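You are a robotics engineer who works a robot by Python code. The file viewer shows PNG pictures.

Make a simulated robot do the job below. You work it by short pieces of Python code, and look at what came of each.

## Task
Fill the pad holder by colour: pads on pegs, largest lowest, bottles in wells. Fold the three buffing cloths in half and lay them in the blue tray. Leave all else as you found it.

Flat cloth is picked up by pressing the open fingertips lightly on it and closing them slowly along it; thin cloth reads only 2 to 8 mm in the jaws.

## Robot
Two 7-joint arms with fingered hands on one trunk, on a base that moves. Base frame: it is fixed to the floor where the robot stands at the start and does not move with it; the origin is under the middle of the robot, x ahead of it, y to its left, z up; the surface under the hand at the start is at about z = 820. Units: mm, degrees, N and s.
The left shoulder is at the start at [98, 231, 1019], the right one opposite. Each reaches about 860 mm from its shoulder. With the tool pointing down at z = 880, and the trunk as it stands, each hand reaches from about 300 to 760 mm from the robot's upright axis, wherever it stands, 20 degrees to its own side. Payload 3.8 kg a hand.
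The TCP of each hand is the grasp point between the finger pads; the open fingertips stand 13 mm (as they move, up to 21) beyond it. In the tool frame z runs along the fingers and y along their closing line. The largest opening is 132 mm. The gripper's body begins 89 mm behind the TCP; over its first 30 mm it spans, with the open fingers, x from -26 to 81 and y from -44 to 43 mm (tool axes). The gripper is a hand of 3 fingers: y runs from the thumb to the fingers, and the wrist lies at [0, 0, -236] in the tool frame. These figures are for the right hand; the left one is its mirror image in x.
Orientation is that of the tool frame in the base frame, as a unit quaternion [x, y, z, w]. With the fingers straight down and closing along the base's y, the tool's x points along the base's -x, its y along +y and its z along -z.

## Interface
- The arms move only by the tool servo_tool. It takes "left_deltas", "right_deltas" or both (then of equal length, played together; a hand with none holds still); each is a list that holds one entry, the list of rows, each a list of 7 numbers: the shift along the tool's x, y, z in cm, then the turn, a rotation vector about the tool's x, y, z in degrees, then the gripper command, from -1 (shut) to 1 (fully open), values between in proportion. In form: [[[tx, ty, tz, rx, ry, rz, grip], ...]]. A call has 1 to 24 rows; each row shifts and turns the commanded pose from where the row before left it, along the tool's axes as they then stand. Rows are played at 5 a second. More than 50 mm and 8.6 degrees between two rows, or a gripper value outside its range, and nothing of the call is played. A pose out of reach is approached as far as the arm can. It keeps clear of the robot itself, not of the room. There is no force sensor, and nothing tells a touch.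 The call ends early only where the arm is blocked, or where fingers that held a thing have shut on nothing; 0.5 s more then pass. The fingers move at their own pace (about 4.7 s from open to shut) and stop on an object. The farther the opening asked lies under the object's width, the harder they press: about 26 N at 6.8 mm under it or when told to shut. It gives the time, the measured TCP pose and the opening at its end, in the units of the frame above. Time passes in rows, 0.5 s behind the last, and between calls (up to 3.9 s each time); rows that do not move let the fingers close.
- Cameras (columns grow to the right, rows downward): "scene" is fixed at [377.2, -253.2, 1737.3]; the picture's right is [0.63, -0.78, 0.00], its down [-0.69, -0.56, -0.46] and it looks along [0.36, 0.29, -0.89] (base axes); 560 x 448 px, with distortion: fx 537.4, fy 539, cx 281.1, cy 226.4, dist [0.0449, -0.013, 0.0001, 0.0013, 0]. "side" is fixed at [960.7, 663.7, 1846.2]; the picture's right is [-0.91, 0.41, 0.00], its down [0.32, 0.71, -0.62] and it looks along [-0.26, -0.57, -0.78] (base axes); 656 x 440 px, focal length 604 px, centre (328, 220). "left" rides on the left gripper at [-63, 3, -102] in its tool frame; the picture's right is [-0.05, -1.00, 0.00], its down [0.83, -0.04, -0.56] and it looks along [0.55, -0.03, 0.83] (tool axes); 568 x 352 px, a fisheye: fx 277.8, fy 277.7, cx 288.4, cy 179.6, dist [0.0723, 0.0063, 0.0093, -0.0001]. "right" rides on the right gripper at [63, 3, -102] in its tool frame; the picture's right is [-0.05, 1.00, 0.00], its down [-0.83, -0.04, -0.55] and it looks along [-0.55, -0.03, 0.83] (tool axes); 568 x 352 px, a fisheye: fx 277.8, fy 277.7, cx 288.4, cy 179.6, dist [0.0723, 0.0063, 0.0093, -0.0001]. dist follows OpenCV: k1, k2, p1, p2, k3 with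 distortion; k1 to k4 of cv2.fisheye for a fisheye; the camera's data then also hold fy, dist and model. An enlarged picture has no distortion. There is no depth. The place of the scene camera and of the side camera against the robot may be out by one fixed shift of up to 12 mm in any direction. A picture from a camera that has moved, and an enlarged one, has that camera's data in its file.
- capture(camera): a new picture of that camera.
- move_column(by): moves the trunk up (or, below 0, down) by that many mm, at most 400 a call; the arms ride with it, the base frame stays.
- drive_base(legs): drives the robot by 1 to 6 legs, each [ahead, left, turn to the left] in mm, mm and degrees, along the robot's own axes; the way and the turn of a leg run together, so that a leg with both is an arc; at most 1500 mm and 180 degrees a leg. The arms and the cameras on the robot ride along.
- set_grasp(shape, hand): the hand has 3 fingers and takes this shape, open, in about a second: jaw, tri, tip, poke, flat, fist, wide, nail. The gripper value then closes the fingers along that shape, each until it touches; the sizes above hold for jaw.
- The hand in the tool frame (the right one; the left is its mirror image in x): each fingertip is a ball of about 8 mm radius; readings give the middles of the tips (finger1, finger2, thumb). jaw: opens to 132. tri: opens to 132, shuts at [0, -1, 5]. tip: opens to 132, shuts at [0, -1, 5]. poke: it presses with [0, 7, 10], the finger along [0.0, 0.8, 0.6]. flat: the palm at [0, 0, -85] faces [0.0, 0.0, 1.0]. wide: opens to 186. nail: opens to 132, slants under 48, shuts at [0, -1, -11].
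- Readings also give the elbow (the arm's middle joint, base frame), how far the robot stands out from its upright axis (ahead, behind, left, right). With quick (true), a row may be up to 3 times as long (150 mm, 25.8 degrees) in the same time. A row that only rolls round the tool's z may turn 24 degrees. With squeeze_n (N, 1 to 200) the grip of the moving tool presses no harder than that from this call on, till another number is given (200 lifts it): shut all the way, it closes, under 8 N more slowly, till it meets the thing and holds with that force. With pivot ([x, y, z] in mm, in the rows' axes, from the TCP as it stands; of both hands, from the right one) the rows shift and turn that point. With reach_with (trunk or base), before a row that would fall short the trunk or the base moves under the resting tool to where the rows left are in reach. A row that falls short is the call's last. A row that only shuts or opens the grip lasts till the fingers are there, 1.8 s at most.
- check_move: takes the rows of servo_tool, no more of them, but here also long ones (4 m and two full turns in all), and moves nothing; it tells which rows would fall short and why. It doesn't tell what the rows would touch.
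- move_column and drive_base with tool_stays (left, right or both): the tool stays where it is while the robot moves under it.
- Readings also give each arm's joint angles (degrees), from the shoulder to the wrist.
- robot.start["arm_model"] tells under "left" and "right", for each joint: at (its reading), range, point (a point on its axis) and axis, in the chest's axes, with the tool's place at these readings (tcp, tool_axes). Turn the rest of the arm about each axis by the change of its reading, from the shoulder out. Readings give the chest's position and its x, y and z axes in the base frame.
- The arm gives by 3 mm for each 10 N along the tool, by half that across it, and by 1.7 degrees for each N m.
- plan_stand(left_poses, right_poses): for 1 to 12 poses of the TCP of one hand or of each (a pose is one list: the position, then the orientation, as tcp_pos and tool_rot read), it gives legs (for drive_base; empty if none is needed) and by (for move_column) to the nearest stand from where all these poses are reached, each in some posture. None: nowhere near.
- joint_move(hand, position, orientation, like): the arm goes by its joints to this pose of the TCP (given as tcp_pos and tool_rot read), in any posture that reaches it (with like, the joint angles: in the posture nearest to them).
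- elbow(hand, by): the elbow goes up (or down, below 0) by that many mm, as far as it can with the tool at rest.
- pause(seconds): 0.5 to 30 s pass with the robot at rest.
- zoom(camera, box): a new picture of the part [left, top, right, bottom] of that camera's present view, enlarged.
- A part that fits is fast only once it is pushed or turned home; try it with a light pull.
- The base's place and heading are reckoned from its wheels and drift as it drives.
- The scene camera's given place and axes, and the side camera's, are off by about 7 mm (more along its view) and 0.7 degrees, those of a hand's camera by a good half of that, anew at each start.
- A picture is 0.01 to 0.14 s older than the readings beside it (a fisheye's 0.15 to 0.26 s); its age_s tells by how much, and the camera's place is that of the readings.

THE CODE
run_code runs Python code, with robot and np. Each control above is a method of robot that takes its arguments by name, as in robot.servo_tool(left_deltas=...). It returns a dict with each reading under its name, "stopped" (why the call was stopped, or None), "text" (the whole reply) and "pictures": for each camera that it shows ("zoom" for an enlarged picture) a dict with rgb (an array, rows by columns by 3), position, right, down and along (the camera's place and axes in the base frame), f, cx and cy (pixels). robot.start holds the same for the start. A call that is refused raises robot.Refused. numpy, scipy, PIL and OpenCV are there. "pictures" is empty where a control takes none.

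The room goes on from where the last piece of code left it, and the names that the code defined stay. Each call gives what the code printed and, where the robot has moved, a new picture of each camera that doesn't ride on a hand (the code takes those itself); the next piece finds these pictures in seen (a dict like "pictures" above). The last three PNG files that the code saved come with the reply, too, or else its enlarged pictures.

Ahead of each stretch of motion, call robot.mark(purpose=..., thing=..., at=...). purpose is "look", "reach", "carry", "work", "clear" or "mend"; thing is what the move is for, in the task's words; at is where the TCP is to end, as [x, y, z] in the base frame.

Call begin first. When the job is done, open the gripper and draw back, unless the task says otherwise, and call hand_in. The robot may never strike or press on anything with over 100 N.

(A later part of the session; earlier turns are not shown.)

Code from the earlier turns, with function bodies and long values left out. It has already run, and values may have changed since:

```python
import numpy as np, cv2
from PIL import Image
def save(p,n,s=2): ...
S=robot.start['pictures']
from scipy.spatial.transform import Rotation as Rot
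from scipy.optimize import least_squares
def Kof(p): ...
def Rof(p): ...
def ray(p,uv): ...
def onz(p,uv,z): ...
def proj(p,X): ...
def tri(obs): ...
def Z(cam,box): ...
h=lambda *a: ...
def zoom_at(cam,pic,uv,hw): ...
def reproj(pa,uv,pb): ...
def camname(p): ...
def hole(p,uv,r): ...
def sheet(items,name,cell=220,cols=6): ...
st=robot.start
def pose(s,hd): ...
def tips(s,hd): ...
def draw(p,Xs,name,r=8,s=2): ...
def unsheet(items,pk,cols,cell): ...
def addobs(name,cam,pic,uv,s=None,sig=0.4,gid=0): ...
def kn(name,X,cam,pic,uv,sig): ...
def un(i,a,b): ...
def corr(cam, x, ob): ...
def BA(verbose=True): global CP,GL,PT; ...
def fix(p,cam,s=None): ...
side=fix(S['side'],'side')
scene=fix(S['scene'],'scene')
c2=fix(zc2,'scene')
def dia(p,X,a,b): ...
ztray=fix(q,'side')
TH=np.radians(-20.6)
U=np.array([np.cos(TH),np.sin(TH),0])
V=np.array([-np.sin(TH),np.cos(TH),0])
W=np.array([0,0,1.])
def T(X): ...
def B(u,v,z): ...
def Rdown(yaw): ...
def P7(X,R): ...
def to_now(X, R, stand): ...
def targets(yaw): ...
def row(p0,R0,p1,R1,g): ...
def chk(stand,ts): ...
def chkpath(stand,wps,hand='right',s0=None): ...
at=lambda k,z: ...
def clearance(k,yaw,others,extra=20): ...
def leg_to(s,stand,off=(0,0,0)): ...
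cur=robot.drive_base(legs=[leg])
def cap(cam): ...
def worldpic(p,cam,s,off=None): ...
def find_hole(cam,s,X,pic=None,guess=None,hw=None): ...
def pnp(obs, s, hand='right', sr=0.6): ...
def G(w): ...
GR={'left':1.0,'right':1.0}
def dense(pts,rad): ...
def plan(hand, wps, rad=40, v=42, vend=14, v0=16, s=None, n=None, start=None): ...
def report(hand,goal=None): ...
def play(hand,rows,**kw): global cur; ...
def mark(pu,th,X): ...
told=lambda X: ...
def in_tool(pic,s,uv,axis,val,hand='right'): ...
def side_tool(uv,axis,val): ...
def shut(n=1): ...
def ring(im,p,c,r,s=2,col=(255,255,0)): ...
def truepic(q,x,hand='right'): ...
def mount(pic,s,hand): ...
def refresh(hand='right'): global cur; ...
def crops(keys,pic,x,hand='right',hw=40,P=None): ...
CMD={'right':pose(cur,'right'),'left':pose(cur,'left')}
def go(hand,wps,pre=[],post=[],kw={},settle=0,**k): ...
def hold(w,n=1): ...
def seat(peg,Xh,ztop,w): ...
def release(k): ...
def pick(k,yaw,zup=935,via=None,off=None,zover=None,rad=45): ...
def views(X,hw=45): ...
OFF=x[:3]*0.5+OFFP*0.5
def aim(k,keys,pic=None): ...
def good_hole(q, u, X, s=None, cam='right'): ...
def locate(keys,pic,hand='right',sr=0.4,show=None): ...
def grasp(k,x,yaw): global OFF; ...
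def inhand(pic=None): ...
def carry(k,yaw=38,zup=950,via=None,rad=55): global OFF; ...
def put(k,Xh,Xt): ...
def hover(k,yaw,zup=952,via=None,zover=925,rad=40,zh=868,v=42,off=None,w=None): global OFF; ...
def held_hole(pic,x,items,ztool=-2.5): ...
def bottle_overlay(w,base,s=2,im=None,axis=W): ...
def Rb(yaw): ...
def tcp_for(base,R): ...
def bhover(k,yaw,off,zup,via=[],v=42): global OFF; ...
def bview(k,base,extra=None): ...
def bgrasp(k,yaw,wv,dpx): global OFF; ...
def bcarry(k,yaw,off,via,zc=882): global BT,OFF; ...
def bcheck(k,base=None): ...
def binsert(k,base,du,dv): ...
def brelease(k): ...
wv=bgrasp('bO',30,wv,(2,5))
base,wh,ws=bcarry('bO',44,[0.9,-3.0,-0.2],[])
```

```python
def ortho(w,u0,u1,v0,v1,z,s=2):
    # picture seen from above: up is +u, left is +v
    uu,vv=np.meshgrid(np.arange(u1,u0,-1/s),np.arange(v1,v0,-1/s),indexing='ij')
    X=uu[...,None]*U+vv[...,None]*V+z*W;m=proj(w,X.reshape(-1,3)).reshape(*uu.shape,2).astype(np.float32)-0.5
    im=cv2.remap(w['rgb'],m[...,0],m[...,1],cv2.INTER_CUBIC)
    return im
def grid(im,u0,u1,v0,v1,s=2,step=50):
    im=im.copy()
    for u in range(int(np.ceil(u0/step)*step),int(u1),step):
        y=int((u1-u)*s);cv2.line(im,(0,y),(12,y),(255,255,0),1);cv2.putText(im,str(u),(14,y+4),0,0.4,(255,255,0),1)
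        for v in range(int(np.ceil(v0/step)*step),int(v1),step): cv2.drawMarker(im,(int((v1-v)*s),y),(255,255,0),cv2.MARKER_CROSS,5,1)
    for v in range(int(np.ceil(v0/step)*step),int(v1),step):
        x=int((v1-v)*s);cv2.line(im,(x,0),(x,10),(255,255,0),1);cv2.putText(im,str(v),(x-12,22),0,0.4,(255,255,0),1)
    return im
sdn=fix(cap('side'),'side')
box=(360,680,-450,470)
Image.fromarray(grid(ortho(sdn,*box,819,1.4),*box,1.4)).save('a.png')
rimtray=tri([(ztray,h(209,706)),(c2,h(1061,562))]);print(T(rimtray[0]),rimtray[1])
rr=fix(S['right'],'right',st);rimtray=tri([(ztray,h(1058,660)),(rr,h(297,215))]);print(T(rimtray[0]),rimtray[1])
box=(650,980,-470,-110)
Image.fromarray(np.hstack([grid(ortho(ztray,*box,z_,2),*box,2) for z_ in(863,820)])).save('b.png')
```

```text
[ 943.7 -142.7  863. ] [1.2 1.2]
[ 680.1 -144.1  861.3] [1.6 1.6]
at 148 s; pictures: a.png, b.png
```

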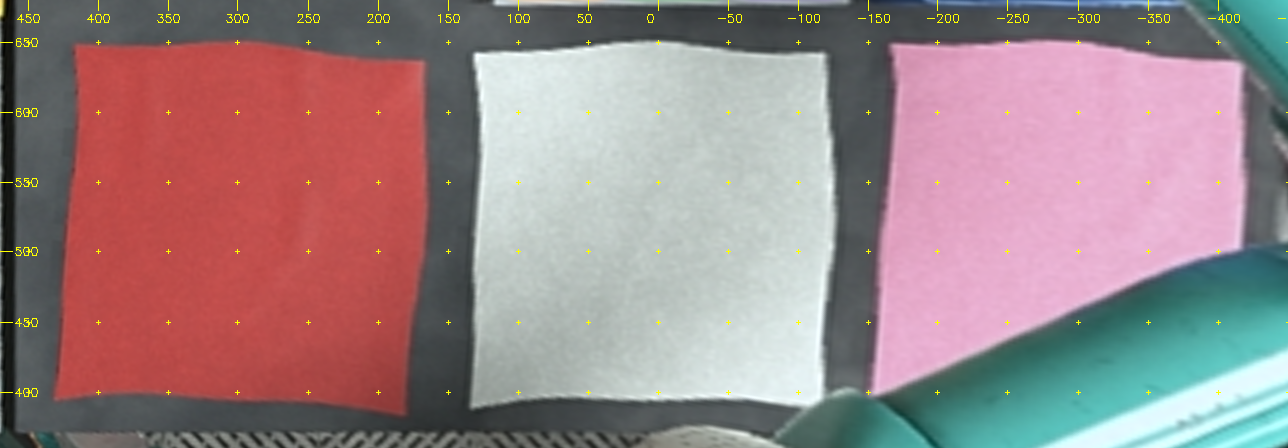

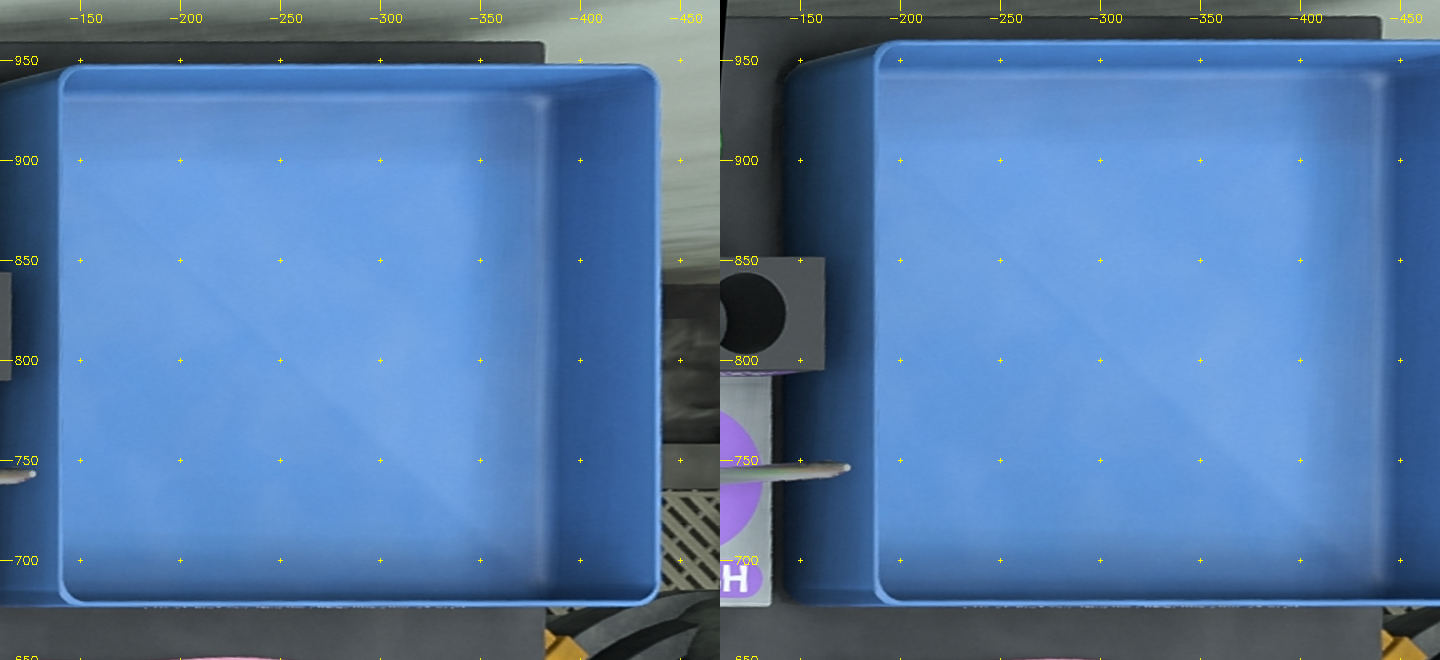

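```python
def to_now(X,R,stand):
    b=B(stand[0],stand[1],0); hd=np.degrees(TH)+stand[2]
    x,y,a=cur['robot x, y, heading']
    Rr=Rot.from_euler('z',a-hd,degrees=True)
    return Rr.apply(X-b)+[x,y,0],Rr*R
def Rc(tilt=0,rot=0):
    # closing along the table's depth, thumb away from the robot; tilt>0: fingers point away from the robot
    return Rot.from_euler('z',rot,degrees=True)*Rot.from_rotvec(-np.radians(tilt)*V)*Rdown(90)
print(T(Rc(30).apply([0,0,1]))*100,T(Rc(0).apply([0,1,0])))
HS=85.
def both(u,v,z,tilt=0,rot=0,hs=None):
    hs=hs or HS;e=Rot.from_euler('z',rot,degrees=True).apply(V)
    return {'left':(B(u,v,z)+hs*e,Rc(tilt,rot)),'right':(B(u,v,z)-hs*e,Rc(tilt,rot))}
def chk2(seq):
    # seq: (stand, both(...))
    args={}
    for hd in('left','right'):
        p,R=pose(cur,hd);rows=[]
        for stand,d in seq:
            X2,R2=to_now(*d[hd],stand);rows.append(row(p,R,X2,R2,1));p,R=X2,R2
        args[hd+'_deltas']=[rows]
    t=robot.check_move(**args)['text'];return ' | '.join(l[:260] for l in t.split('\n') if 'fingertips' not in l)
for sA,sB in [((140,280,0),(190,-230,0)),((150,250,0),(190,-200,0)),((140,299,0),(190,-290,0))]:
    print(sA,sB)
    lay=[(sB,both(700,-290,1005)),(sB,both(880,-290,985,15)),(sB,both(895,-290,945,20)),(sB,both(790,-290,845,30)),(sB,both(760,-290,900,20))]
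    print(chk2([(sA,both(518,299,950)),(sA,both(518,299,830)),(sA,both(560,299,990))]+lay))
    print(chk2([(sB,both(600,-200,950)),(sB,both(518,7,900)),(sB,both(518,7,830)),(sB,both(530,7,990)),(sB,both(600,-290,1000))]+lay))
    print(chk2([(sB,both(600,-200,950)),(sB,both(518,-286,900)),(sB,both(518,-286,830)),(sB,both(530,-286,990))]+lay))
```

```text
[ 50.   -0.  -86.6] [-1. -0.  0.]
(140, 280, 0) (190, -230, 0)
every row is in reach
every row is in reach
every row is in reach
(150, 250, 0) (190, -200, 0)
every row is in reach
every row is in reach
every row is in reach
(140, 299, 0) (190, -290, 0)
every row is in reach
every row is in reach
every row is in reach
at 148 s; pictures: scene, side
```

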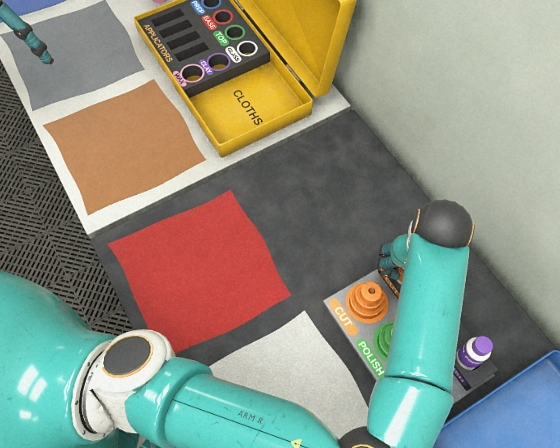

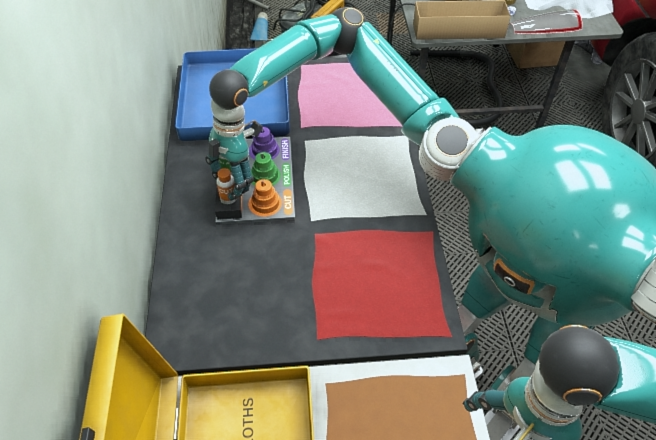

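```python
p,R=CMD['right'];Xr=B(690,150,975)-OFF
mark('clear','orange bottle',Xr)
go('right',[(np.r_[p[:2],978],None,50),(Xr,Rc(0,0),46)],pre=hold(50),rad=22,vend=12)
sA=(142,280,0);leg=leg_to(cur,sA);print(leg)
mark('reach','red buffing cloth',B(518,214,831))
cur=robot.drive_base(legs=[leg],tool_stays='right');print(cur['text']);print(T([*cur['robot x, y, heading'][:2],0]))
CMD={h_:pose(cur,h_) for h_ in('left','right')}
save(cap('left'),'a.png');save(cap('right'),'b.png')
```

```text
right t=151.8 world(uvz)=[690.2 150.8 975.1] open=46.4 tips=[[12.1, 30.6, 4.9], [-12.1, 30.7, 5.3], [0.4, -31.6, 3.4]] j=[109.9, 116.6, -49.6, 114.9, -61.5, 107.8, 72.1] stopped=None err=[0.4 0.7 0.1] 0.14deg
[9.722450986243022, 40.13227030796674, -38.3]
clock: 157.6
left_tcp_pos: [768.3, 230.3, 1062.0]
left_tool_rot: [0.179, 0.984, 0.001, -0.002]
left_grip_width: 131.8
left_shape: jaw
left_fingertips: [[-12.5, 74.5, 5.7], [12.0, 74.2, 5.1], [0.1, -75.2, 3.8]]
left_joint angles: [158.5, 71.5, -92.9, 86.7, -57.6, 107.2, -39.6]
left_elbow: [654.1, 487.1, 1196.0]
right_tcp_pos: [696.5, -100.3, 974.8]
right_tool_rot: [-0.568, 0.823, 0.001, 0.001]
right_grip_width: 46.4
right_shape: jaw
right_fingertips: [[12.1, 30.6, 4.9], [-12.1, 30.7, 5.3], [0.4, -31.6, 3.4]]
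right_joint angles: [127.0, 54.8, -56.8, 83.6, -80.3, 114.2, 61.7]
right_elbow: [474.0, -255.2, 1083.8]
trunk travel left (down, up): [-300.0, 181.0]
robot x, y, heading: [225.8, 213.7, -20.6]
stands out: [620.0, 290.0, 480.0, 420.0]
chest position: [277.9, 192.0, 1001.9]
chest axes: [[0.7904, -0.294, -0.5374], [0.3489, 0.9372, 0.0004], [0.5035, -0.1878, 0.8433]]
[136.2 279.5   0. ]
at 158 s; pictures: scene, side, a.png, b.png
```

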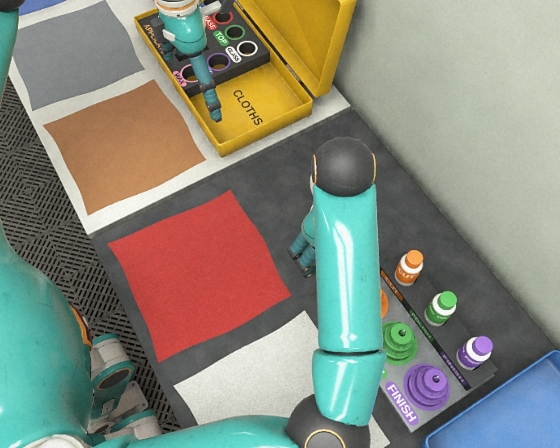

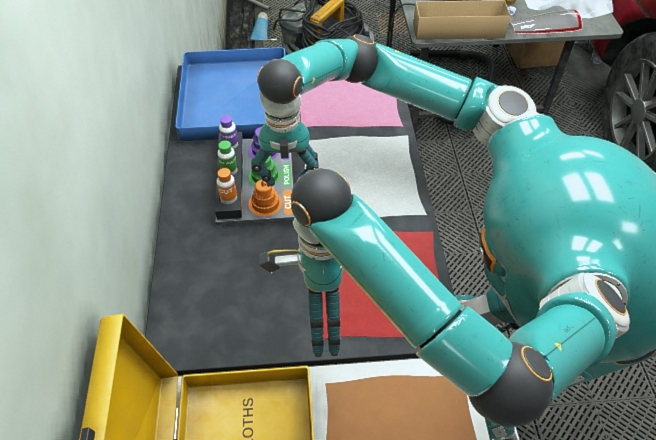

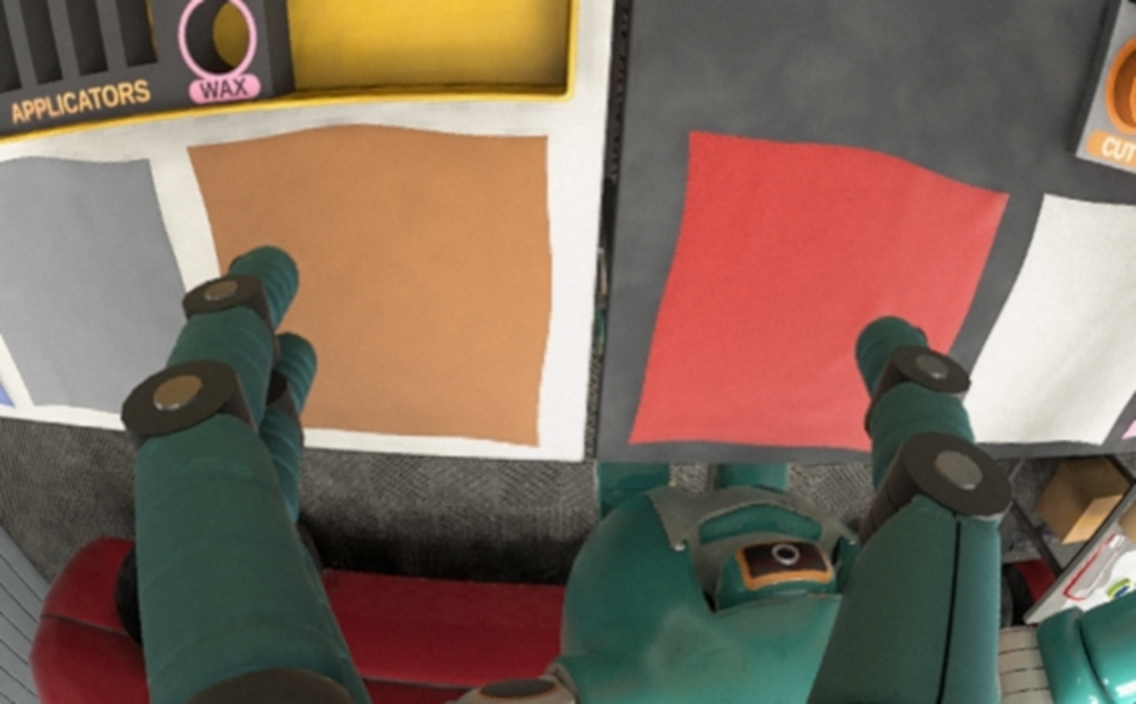

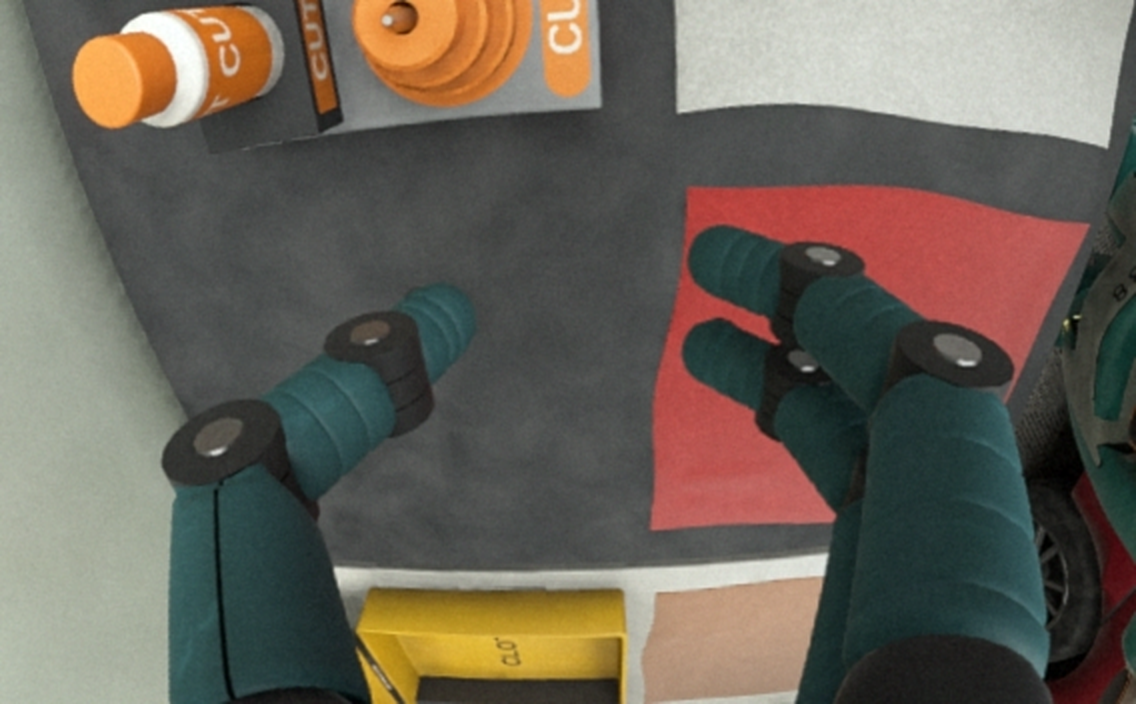

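```python
OF={'left':np.zeros(3),'right':np.array([1.2,-1.5,-0.3])}
def corner(w,X,dirv,col,win=16):
    t=T(X);s=6;im=ortho(w,t[0]-win,t[0]+win,t[1]-win,t[1]+win,t[2],s).astype(float)
    im=cv2.GaussianBlur(im,(0,0),1.2);r,g_,b=im[...,0],im[...,1],im[...,2]
    f={'red':r-g_,'pink':r-g_,'white':im.min(2)}[col];lo,hi=np.percentile(f,15),np.percentile(f,95)
    m=(f>(lo+hi)/2).astype(np.uint8);n,lab,stt,_=cv2.connectedComponentsWithStats(m);m=lab==1+np.argmax(stt[1:,4])
    yy,xx=np.nonzero(m);uu=t[0]+win-yy/s;vv=t[1]+win-xx/s;sc=uu*dirv[0]+vv*dirv[1];i=sc>sc.max()-0.25
    Xc=B(uu[i].mean()+0.2*dirv[0],vv[i].mean()+0.2*dirv[1],t[2]);return proj(w,Xc),Xc,hi-lo,m.mean()
def locate2(hand,keys,show=None,win=16):
    pic=cap(hand);O=[];ks=[];p,R=pose(cur,hand)
    for k in keys:
        u0=proj(worldpic(pic,hand,cur,OF[hand]),PT[k])
        if not(8<u0[0]<560 and 8<u0[1]<344): continue
        q=zoom_at(hand,pic,u0,50);w=worldpic(q,hand,cur,OF[hand]);col,c=k.split('_')
        try: u,Xc,con,fr=corner(w,PT[k],(1 if c[0]=='f' else -1,1 if c[1]=='l' else -1),col,win)
        except Exception as e: continue
        ok=con>25 and 0.08<fr<0.5 and np.linalg.norm(Xc-PT[k])<win*0.8
        if show is not None: show.append((q,u,70,hand[0]+' '+k+(' ok' if ok else ' NO')))
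        if ok: q=fix(q,hand,cur);O.append((q['position'],ray(q,u)[0],PT[k]));ks.append(k)
    if not O: print('none');return np.r_[OF[hand],0,0,0]
    def f(x):
        dR=Rot.from_rotvec(np.radians(x[3:])); r=[]
        for o,d,X in O: r+=list(np.cross(X-(p+x[:3]+dR.apply(o-p)),dR.apply(d))/0.4)
        return np.r_[r,(x[:3]-OF[hand])/[6,6,3],x[3:]/0.5]
    so=least_squares(f,np.r_[OF[hand],0,0,0],loss='soft_l1');res=np.linalg.norm(f(so.x)[:-6].reshape(-1,3),axis=1)*0.4
    print(hand,'pnp',np.round(so.x,2).tolist(),ks,res);return so.x
def go2(seq,w=None,rad=40,v=42,vend=10,v0=16,settle=0,pre=None,post=None,kw={},n=None,nmin=0,dry=False):
    # seq: list of both(...) in world; w: opening or list of openings
    global cur
    ws=w if isinstance(w,list) else [w]*len(seq)
    W_={h_:[(d[h_][0]-OF[h_],d[h_][1],o) for d,o in zip(seq,ws)] for h_ in('left','right')}
    N=n or max(nmin,*[len(plan(h_,W_[h_],rad=rad,v=v,vend=vend,v0=v0,start=CMD[h_])[0]) for h_ in W_])
    rows={};goal={}
    for h_ in W_:
        r,goal[h_]=plan(h_,W_[h_],rad=rad,v=v,vend=vend,v0=v0,start=CMD[h_],n=N)
        rows[h_]=(pre or [])+r+[[0,0,0,0,0,0,r[-1][6]]]*settle+(post or [])
    t=robot.check_move(left_deltas=[rows['left'][:24]],right_deltas=[rows['right'][:24]])['text']
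    if 'every row is in reach' not in t: print(t);raise RuntimeError('reach')
    if dry: print(len(rows['left']),'rows ok');return rows
    play2(rows['left'],rows['right'],**kw)
    for h_ in W_: CMD[h_]=goal[h_] if not cur['stopped'] else pose(cur,h_)
    rep2()
    if cur['stopped']: raise RuntimeError('stopped')
def play2(rl,rr,**kw):
    global cur
    for i in range(0,len(rl),24):
        cur=robot.servo_tool(left_deltas=[rl[i:i+24]],right_deltas=[rr[i:i+24]],**kw)
        if cur['stopped']: print('STOPPED',cur['text']);break
    GR['left']=rl[-1][6];GR['right']=rr[-1][6]
def rep2():
    for h_ in('left','right'):
        p,R=pose(cur,h_);print(h_,'t',cur['clock'],T(p+OF[h_]),'open',cur[h_+'_grip_width'],'tips',cur[h_+'_fingertips'],'j',cur[h_+'_joint angles'],'err',T(p-CMD[h_][0]),f"{np.degrees((CMD[h_][1].inv()*R).magnitude()):.2f}")
PT['pink_fr']=B(635.4,-421.9,819)
CL={'red':(518.3,298,-2.4),'white':(518.3,5.5,0),'pink':(518.3,-287.5,-3.0)}
def cl(c,z,du=0): u,v,r=CL[c];return both(u+du,v,z,0,-r)
print(T(cl('red',830)['left'][0]),T(cl('red',830)['right'][0]))
```

```text
[514.7 382.9 830. ] [521.9 213.1 830. ]
at 158 s; pictures: none, as the robot has not moved
```

```python
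def cl(c,z,du=0): u,v,r=CL[c];return both(u+du,v,z,0,r)
print(T(cl('red',830)['left'][0]),T(cl('red',830)['right'][0]))
go2([cl('red',905),cl('red',862)],w=46,rad=35,vend=8,settle=1,nmin=13)
items=[];RK=['red_fl','red_fr','red_nl','red_nr'];WK=['white_fl','white_fr','white_nl','white_nr'];PK=['pink_fl','pink_fr','pink_nl','pink_nr']
xl=locate2('left',RK+WK,items);xr=locate2('right',RK+WK,items)
sheet(items,'c.png',cols=7,cell=160);save(cap('left'),'a.png',1);save(cap('right'),'b.png',1)
```

```text
[521.9 382.9 830. ] [514.7 213.1 830. ]
left t 161.4 [521.6 382.9 861.4] open 44.6 tips [[-11.8, 30.8, 4.2], [12.0, 30.5, 5.1], [0.1, -32.6, 3.6]] j [145.1, 67.5, -93.3, 128.8, -68.1, 77.5, 84.8] err [-0.2 -0.  -0.6] 0.15
right t 161.4 [515.  213.6 861.6] open 46.4 tips [[12.1, 30.6, 4.9], [-12.1, 30.7, 5.3], [0.4, -31.6, 3.4]] j [127.1, 57.3, -69.7, 126.1, -73.6, 92.0, 100.7] err [ 0.3  0.5 -0.4] 0.40
left pnp [0.07, -4.12, 0.67, -0.14, -0.63, -0.29] ['red_fl', 'red_fr', 'red_nl', 'white_fl'] [0.4 0.2 0.2 0.1]
right pnp [-1.37, 1.5, -1.33, -0.07, -0.23, -0.26] ['red_fl', 'red_fr', 'red_nr', 'white_fl'] [0.2 0.2 0.2 0. ]
at 161 s; pictures: scene, side, c.png, a.png, b.png
```

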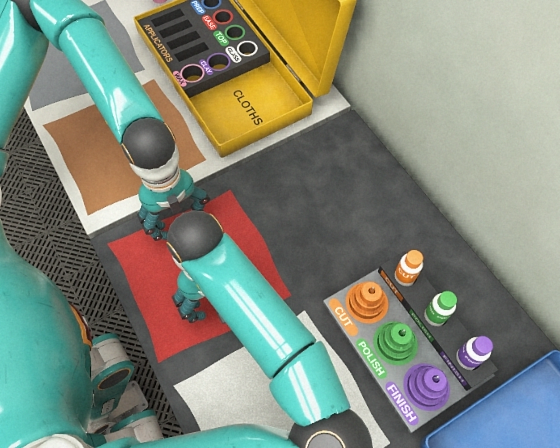

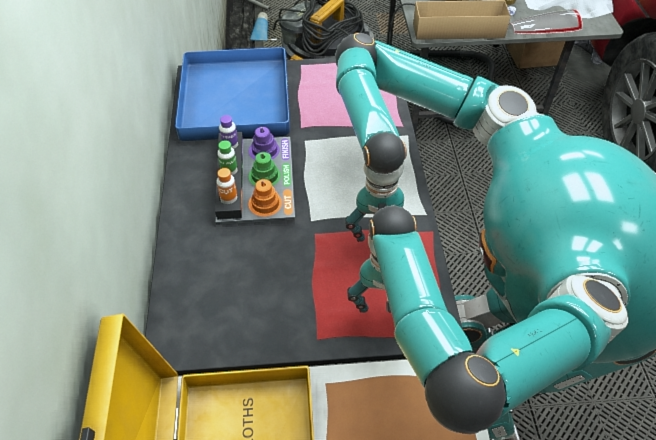

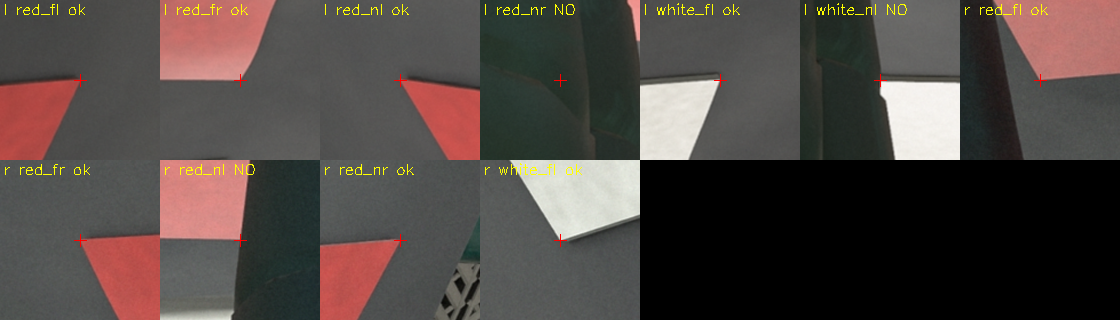

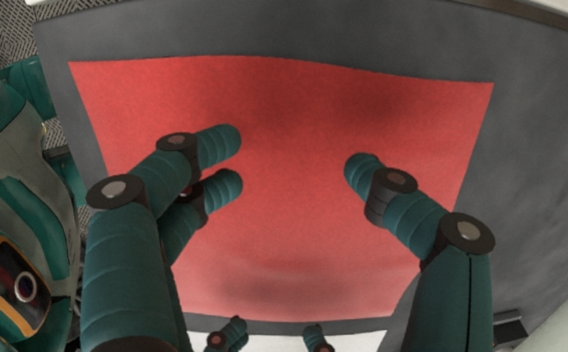

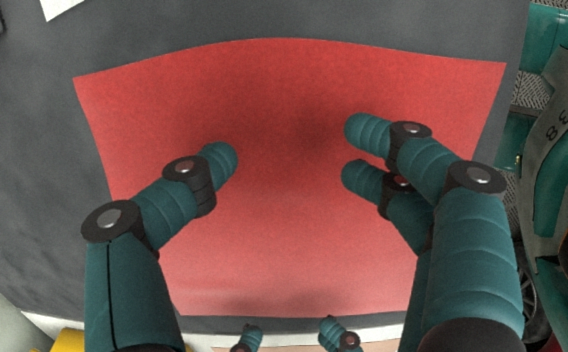

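```python
OF['left']=xl[:3].copy();OF['right']=xr[:3].copy()
sd=cap('side');sc=cap('scene');ims=[]
for hd in('left','right'):
    tp=tips(cur,hd)+OF[hd]
    for cam,pic,wp,X in [('side',sd,side,tp[2]),('scene',sc,scene,tp[:2].mean(0)),('scene',sc,scene,tp[2])]:
        w=fix(zoom_at(cam,pic,proj(wp,X),24),cam);im=draw(w,tp,None,s=1);hh,ww=im.shape[:2];ims.append(im[hh//2-200:hh//2+200,ww//2-200:ww//2+200])
Image.fromarray(np.vstack([np.hstack(ims[:3]),np.hstack(ims[3:])])).save('a.png')
```

```text
at 161 s; pictures: a.png
```

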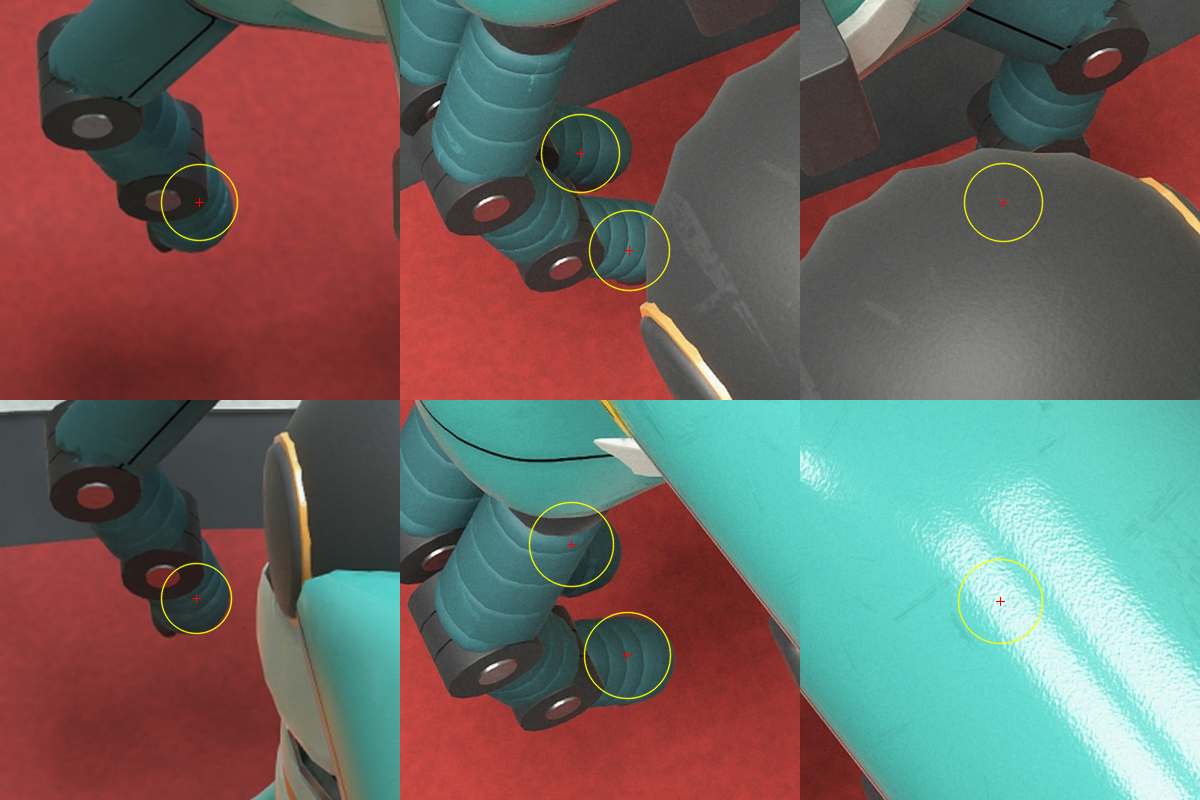

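```python
tp=tips(cur,'left')+OF['left']
w1=fix(zoom_at('side',sd,proj(side,tp[2]),24),'side');w2=fix(zoom_at('scene',sc,proj(scene,tp[:2].mean(0)),24),'scene')
fi=int(np.argmax(T(tp[:2])[:,1]))
so=least_squares(lambda d:np.r_[proj(w1,tp[2]+d)-proj(w1,tp[2])-[-4,11],proj(w2,tp[fi]+d)-proj(w2,tp[fi])-[11,-7]],np.zeros(3));print(T(so.x),so.fun)
DL=pose(cur,'left')[1].inv().apply(so.x);OF['left']=OF['left']+so.x
mark('reach','red buffing cloth',cl('red',831)['right'][0]-OF['right'])
go2([cl('red',830.8)],v=12,v0=10,vend=4,settle=1,kw=dict(squeeze_n=20))
save(cap('left'),'a.png');save(cap('right'),'b.png')
```

```text
[ 1.8  1.4 -1.7] [-4.4 -0.1 -3.9  1.4]
left t 162.5 [521.  383.1 832.4] open 44.6 tips [[-11.3, 29.9, 4.8], [12.4, 30.1, 5.1], [0.1, -32.6, 3.6]] j [142.0, 67.1, -94.8, 131.0, -72.6, 74.9, 86.9] err [-0.9  0.1  1.6] 0.15
right t 162.5 [514.5 213.6 832.9] open 47.2 tips [[12.1, 30.6, 4.9], [-12.1, 30.7, 5.3], [0.4, -31.6, 3.4]] j [125.0, 57.4, -72.9, 127.0, -77.5, 89.3, 100.4] err [-0.3  0.5  2.1] 0.40
at 163 s; pictures: scene, side, a.png, b.png
```

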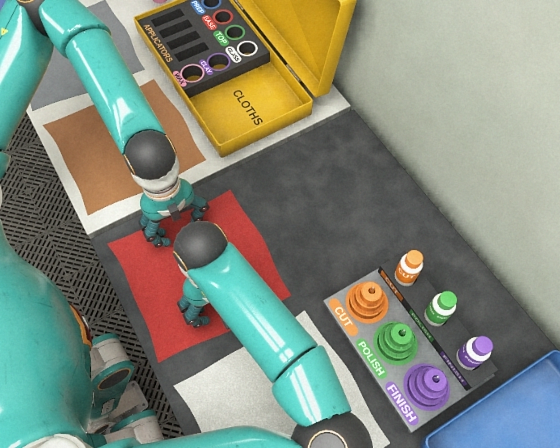

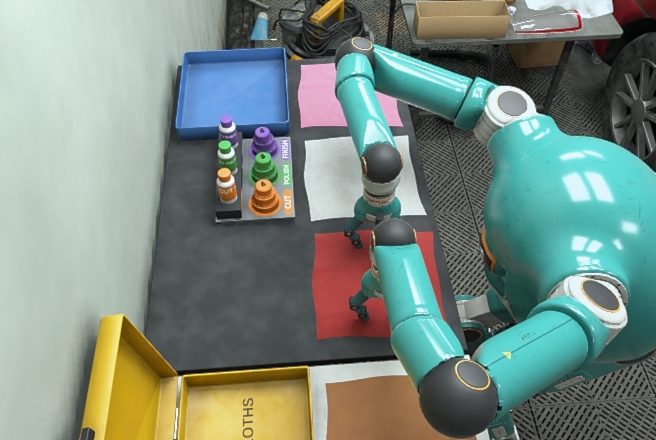

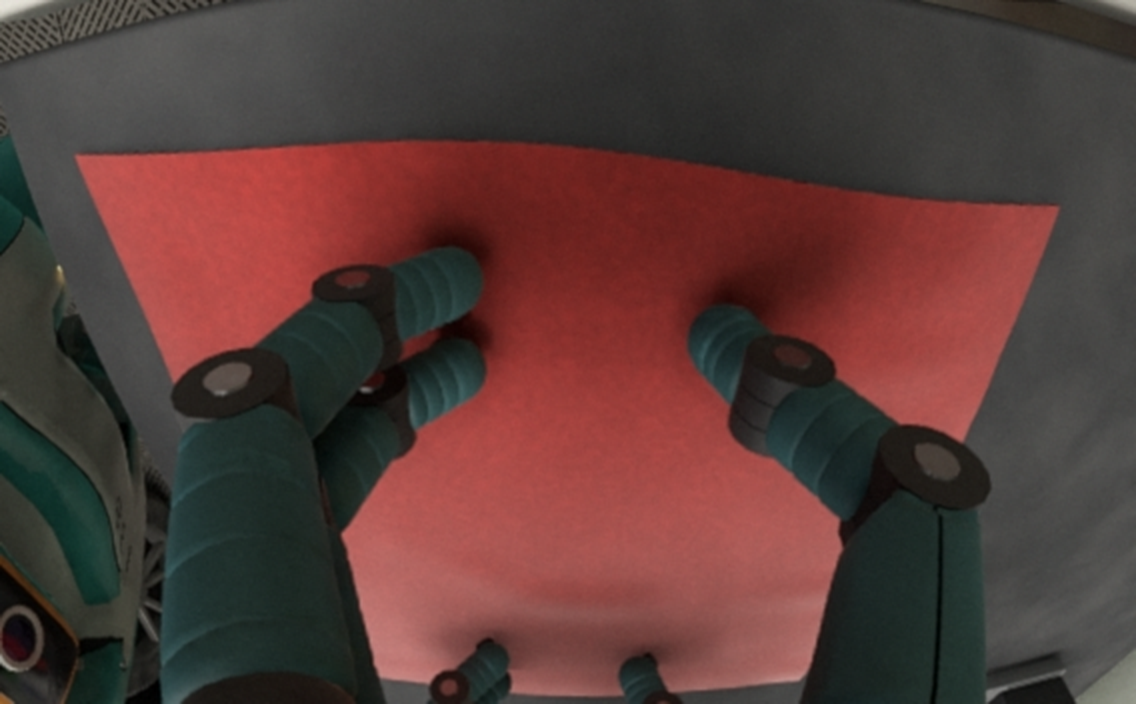

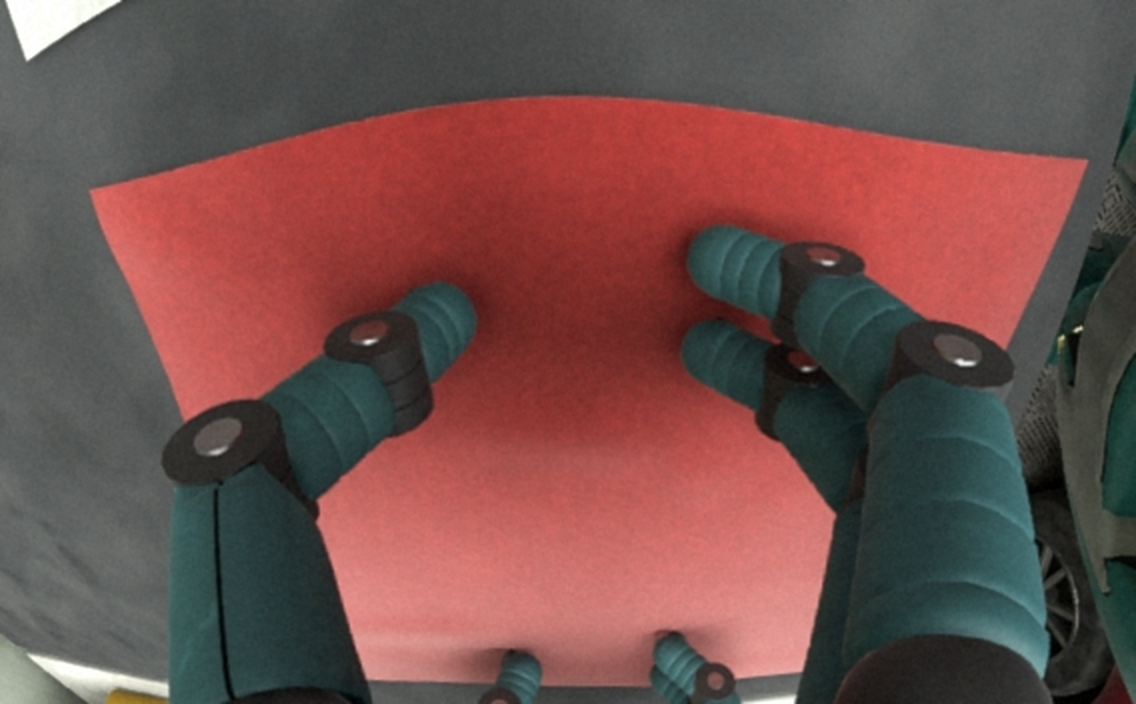

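```python
def pinch(c,z,tilt=-1.5):
    u,v,r=CL[c];d=both(u,v,z,tilt,r);rows={}
    for h_ in('left','right'):
        g1=(d[h_][0]-OF[h_],d[h_][1]);first=[float(a) for a in row(*CMD[h_],*g1,G(42))];CMD[h_]=g1
        rows[h_]=[first]+[[0,0,0,0,0,0,G(w)] for w in(37,32,27,22,17,12,6)]+shut(2)
    play2(rows['left'],rows['right']);rep2()
def hv():
    a=cap('left')['rgb'];b=cap('right')['rgb'];Image.fromarray(np.hstack([a,b])).save('a.png')
mark('work','red buffing cloth',CMD['right'][0])
pinch('red',830.8)
save(cap('left'),'a.png');save(cap('right'),'b.png');save(zoom_at('scene',cap('scene'),proj(scene,B(518,298,830)),110),'c.png')
```

```text
STOPPED clock: 164.0
left_tcp_pos: [619.5, 178.6, 832.8]
left_tool_rot: [-0.55, 0.835, 0.008, -0.007]
left_grip_width: 36.7
left_shape: jaw
left_fingertips: [[-12.4, 27.0, 4.9], [12.0, 26.9, 5.0], [0.7, -24.9, 4.5]]
left_joint angles: [141.6, 66.9, -94.7, 130.1, -71.5, 75.2, 85.9]
left_elbow: [695.1, 460.0, 1136.1]
right_tcp_pos: [557.0, 17.5, 834.4]
right_tool_rot: [-0.553, 0.833, 0.01, -0.007]
right_grip_width: 39.6
right_shape: jaw
right_fingertips: [[12.4, 28.6, 4.9], [-11.7, 28.3, 4.9], [-0.6, -28.1, 3.6]]
right_joint angles: [124.7, 57.4, -72.7, 126.4, -76.5, 89.4, 99.6]
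right_elbow: [466.9, -267.0, 1066.9]
left joints allow a turn about the tool's z of: [260.0, -90.0]
right joints allow a turn about the tool's z of: [70.0, -270.0]
trunk travel left (down, up): [-300.0, 182.0]
robot x, y, heading: [225.8, 213.8, -20.6]
stands out: [460.0, 290.0, 460.0, 420.0]
chest position: [277.9, 192.7, 1002.0]
chest axes: [[0.7905, -0.2942, -0.5371], [0.3488, 0.9372, 0.0], [0.5034, -0.1873, 0.8435]]
stopped in row 2 (right hand): the held thing left the tool; the commanded pose is now the measured one
left t 164.0 [520.4 382.7 831.8] open 36.7 tips [[-12.4, 27.0, 4.9], [12.0, 26.9, 5.0], [0.7, -24.9, 4.5]] j [141.6, 66.9, -94.7, 130.1, -71.5, 75.2, 85.9] err [-1.5 -0.2  1. ] 0.42
right t 164.0 [513.4 213.3 833.1] open 39.6 tips [[12.4, 28.6, 4.9], [-11.7, 28.3, 4.9], [-0.6, -28.1, 3.6]] j [124.7, 57.4, -72.7, 126.4, -76.5, 89.4, 99.6] err [-1.3  0.2  2.3] 0.19
at 164 s; pictures: scene, side, a.png, b.png, c.png
```

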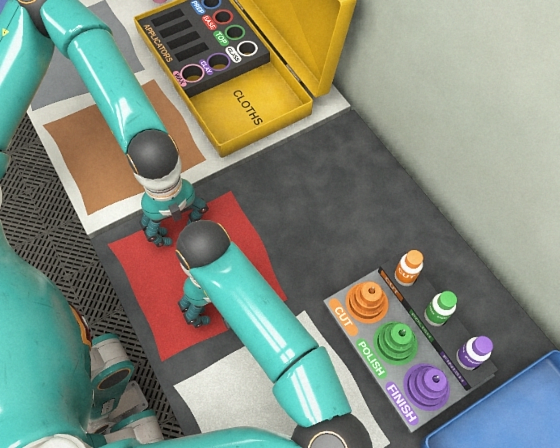

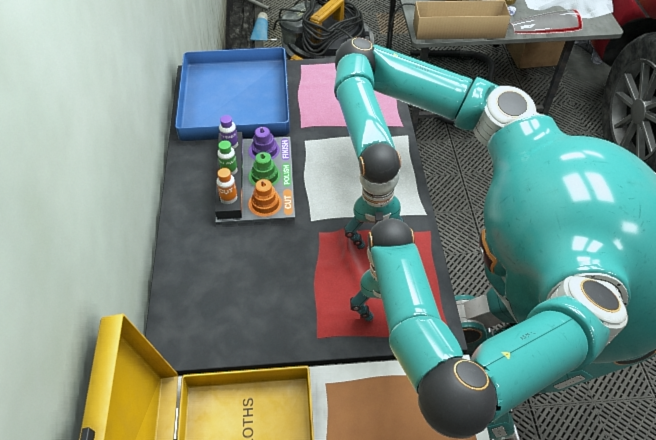

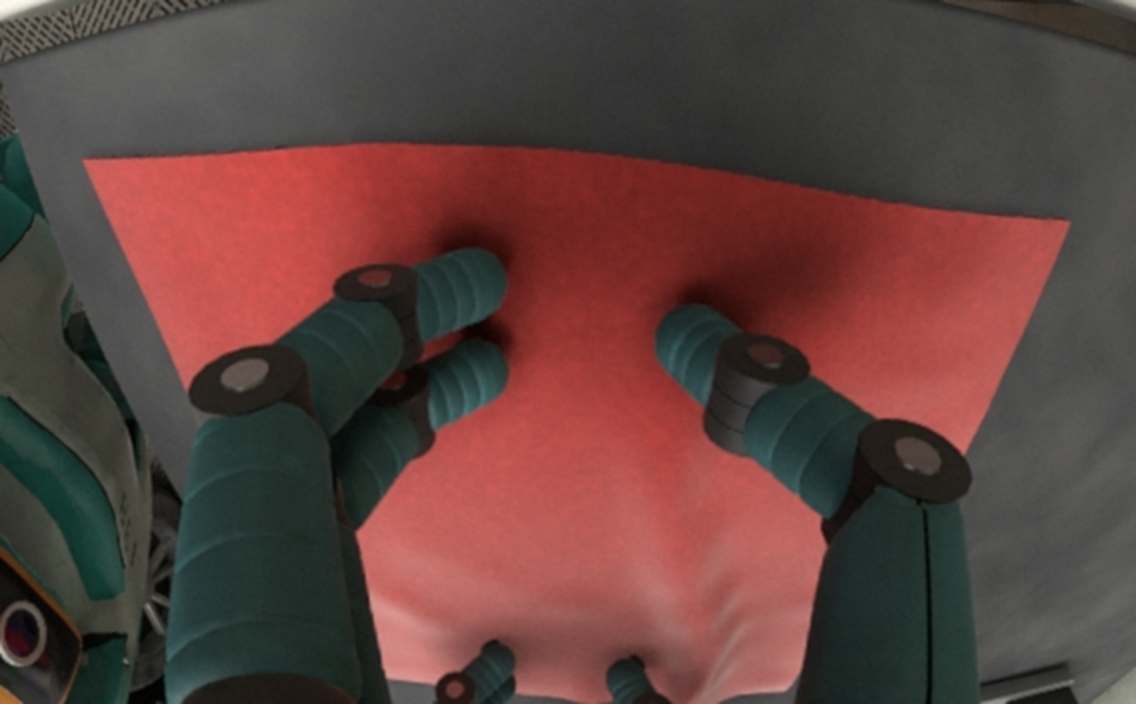

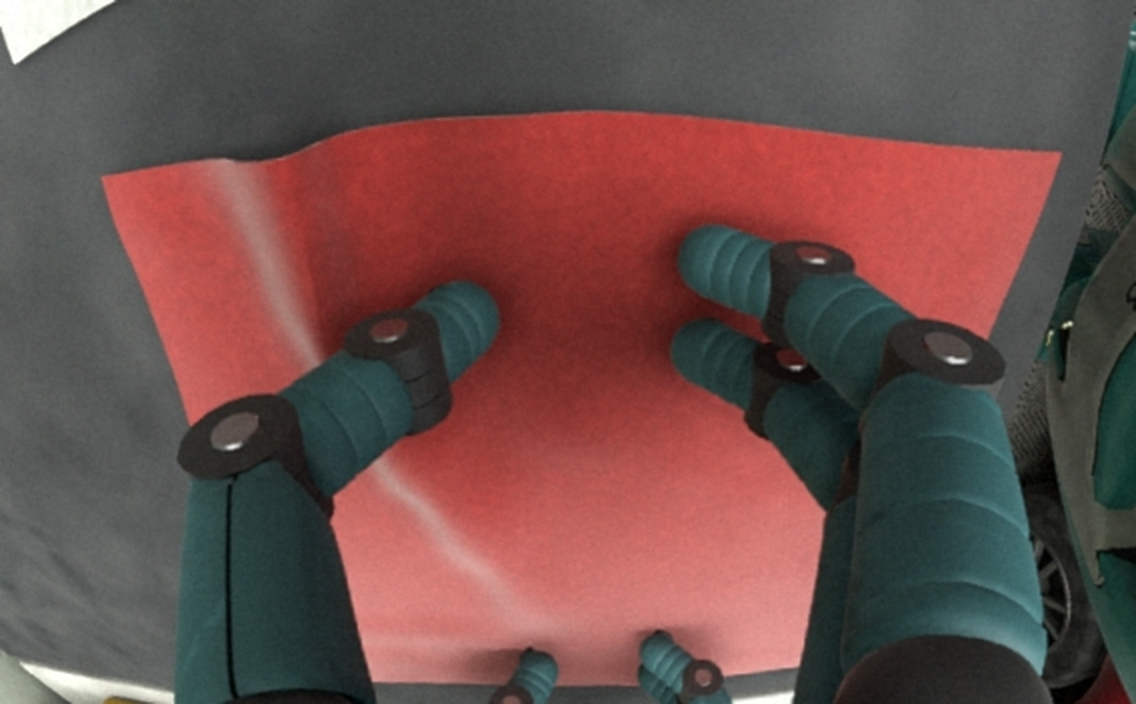

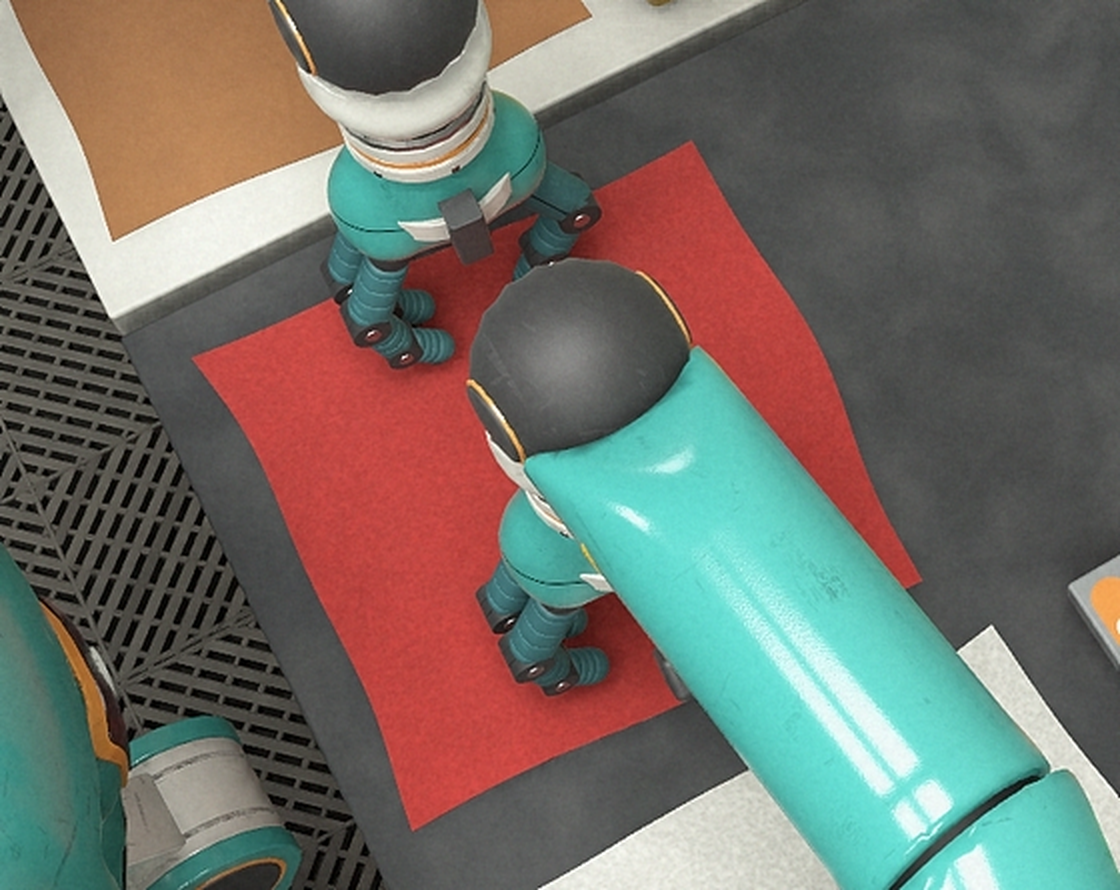

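```python
CMD={h_:pose(cur,h_) for h_ in('left','right')};GR={'left':G(37),'right':G(37)}
sc=cap('scene');w=fix(zoom_at('scene',sc,proj(scene,B(518,298,830)),110),'scene')
for k in RK:
    c=k.split('_')[1];u,Xc,con,fr=corner(w,PT[k],(1 if c[0]=='f' else -1,1 if c[1]=='l' else -1),'red',25);print(k,T(Xc)-T(PT[k]))
q=Z('right',[40,40,380,350]);save(q,'a.png');q=Z('left',[190,40,530,350]);save(q,'b.png')
save(zoom_at('side',cap('side'),proj(side,B(560,298,830)),60),'c.png')
```

```text
red_fl [ 0.  -4.1  0. ]
red_fr [-10.   -2.3   0. ]
red_nl [ 1.5 -1.9  0. ]
red_nr [ 6.1 -0.6  0. ]
at 164 s; pictures: a.png, b.png, c.png
```

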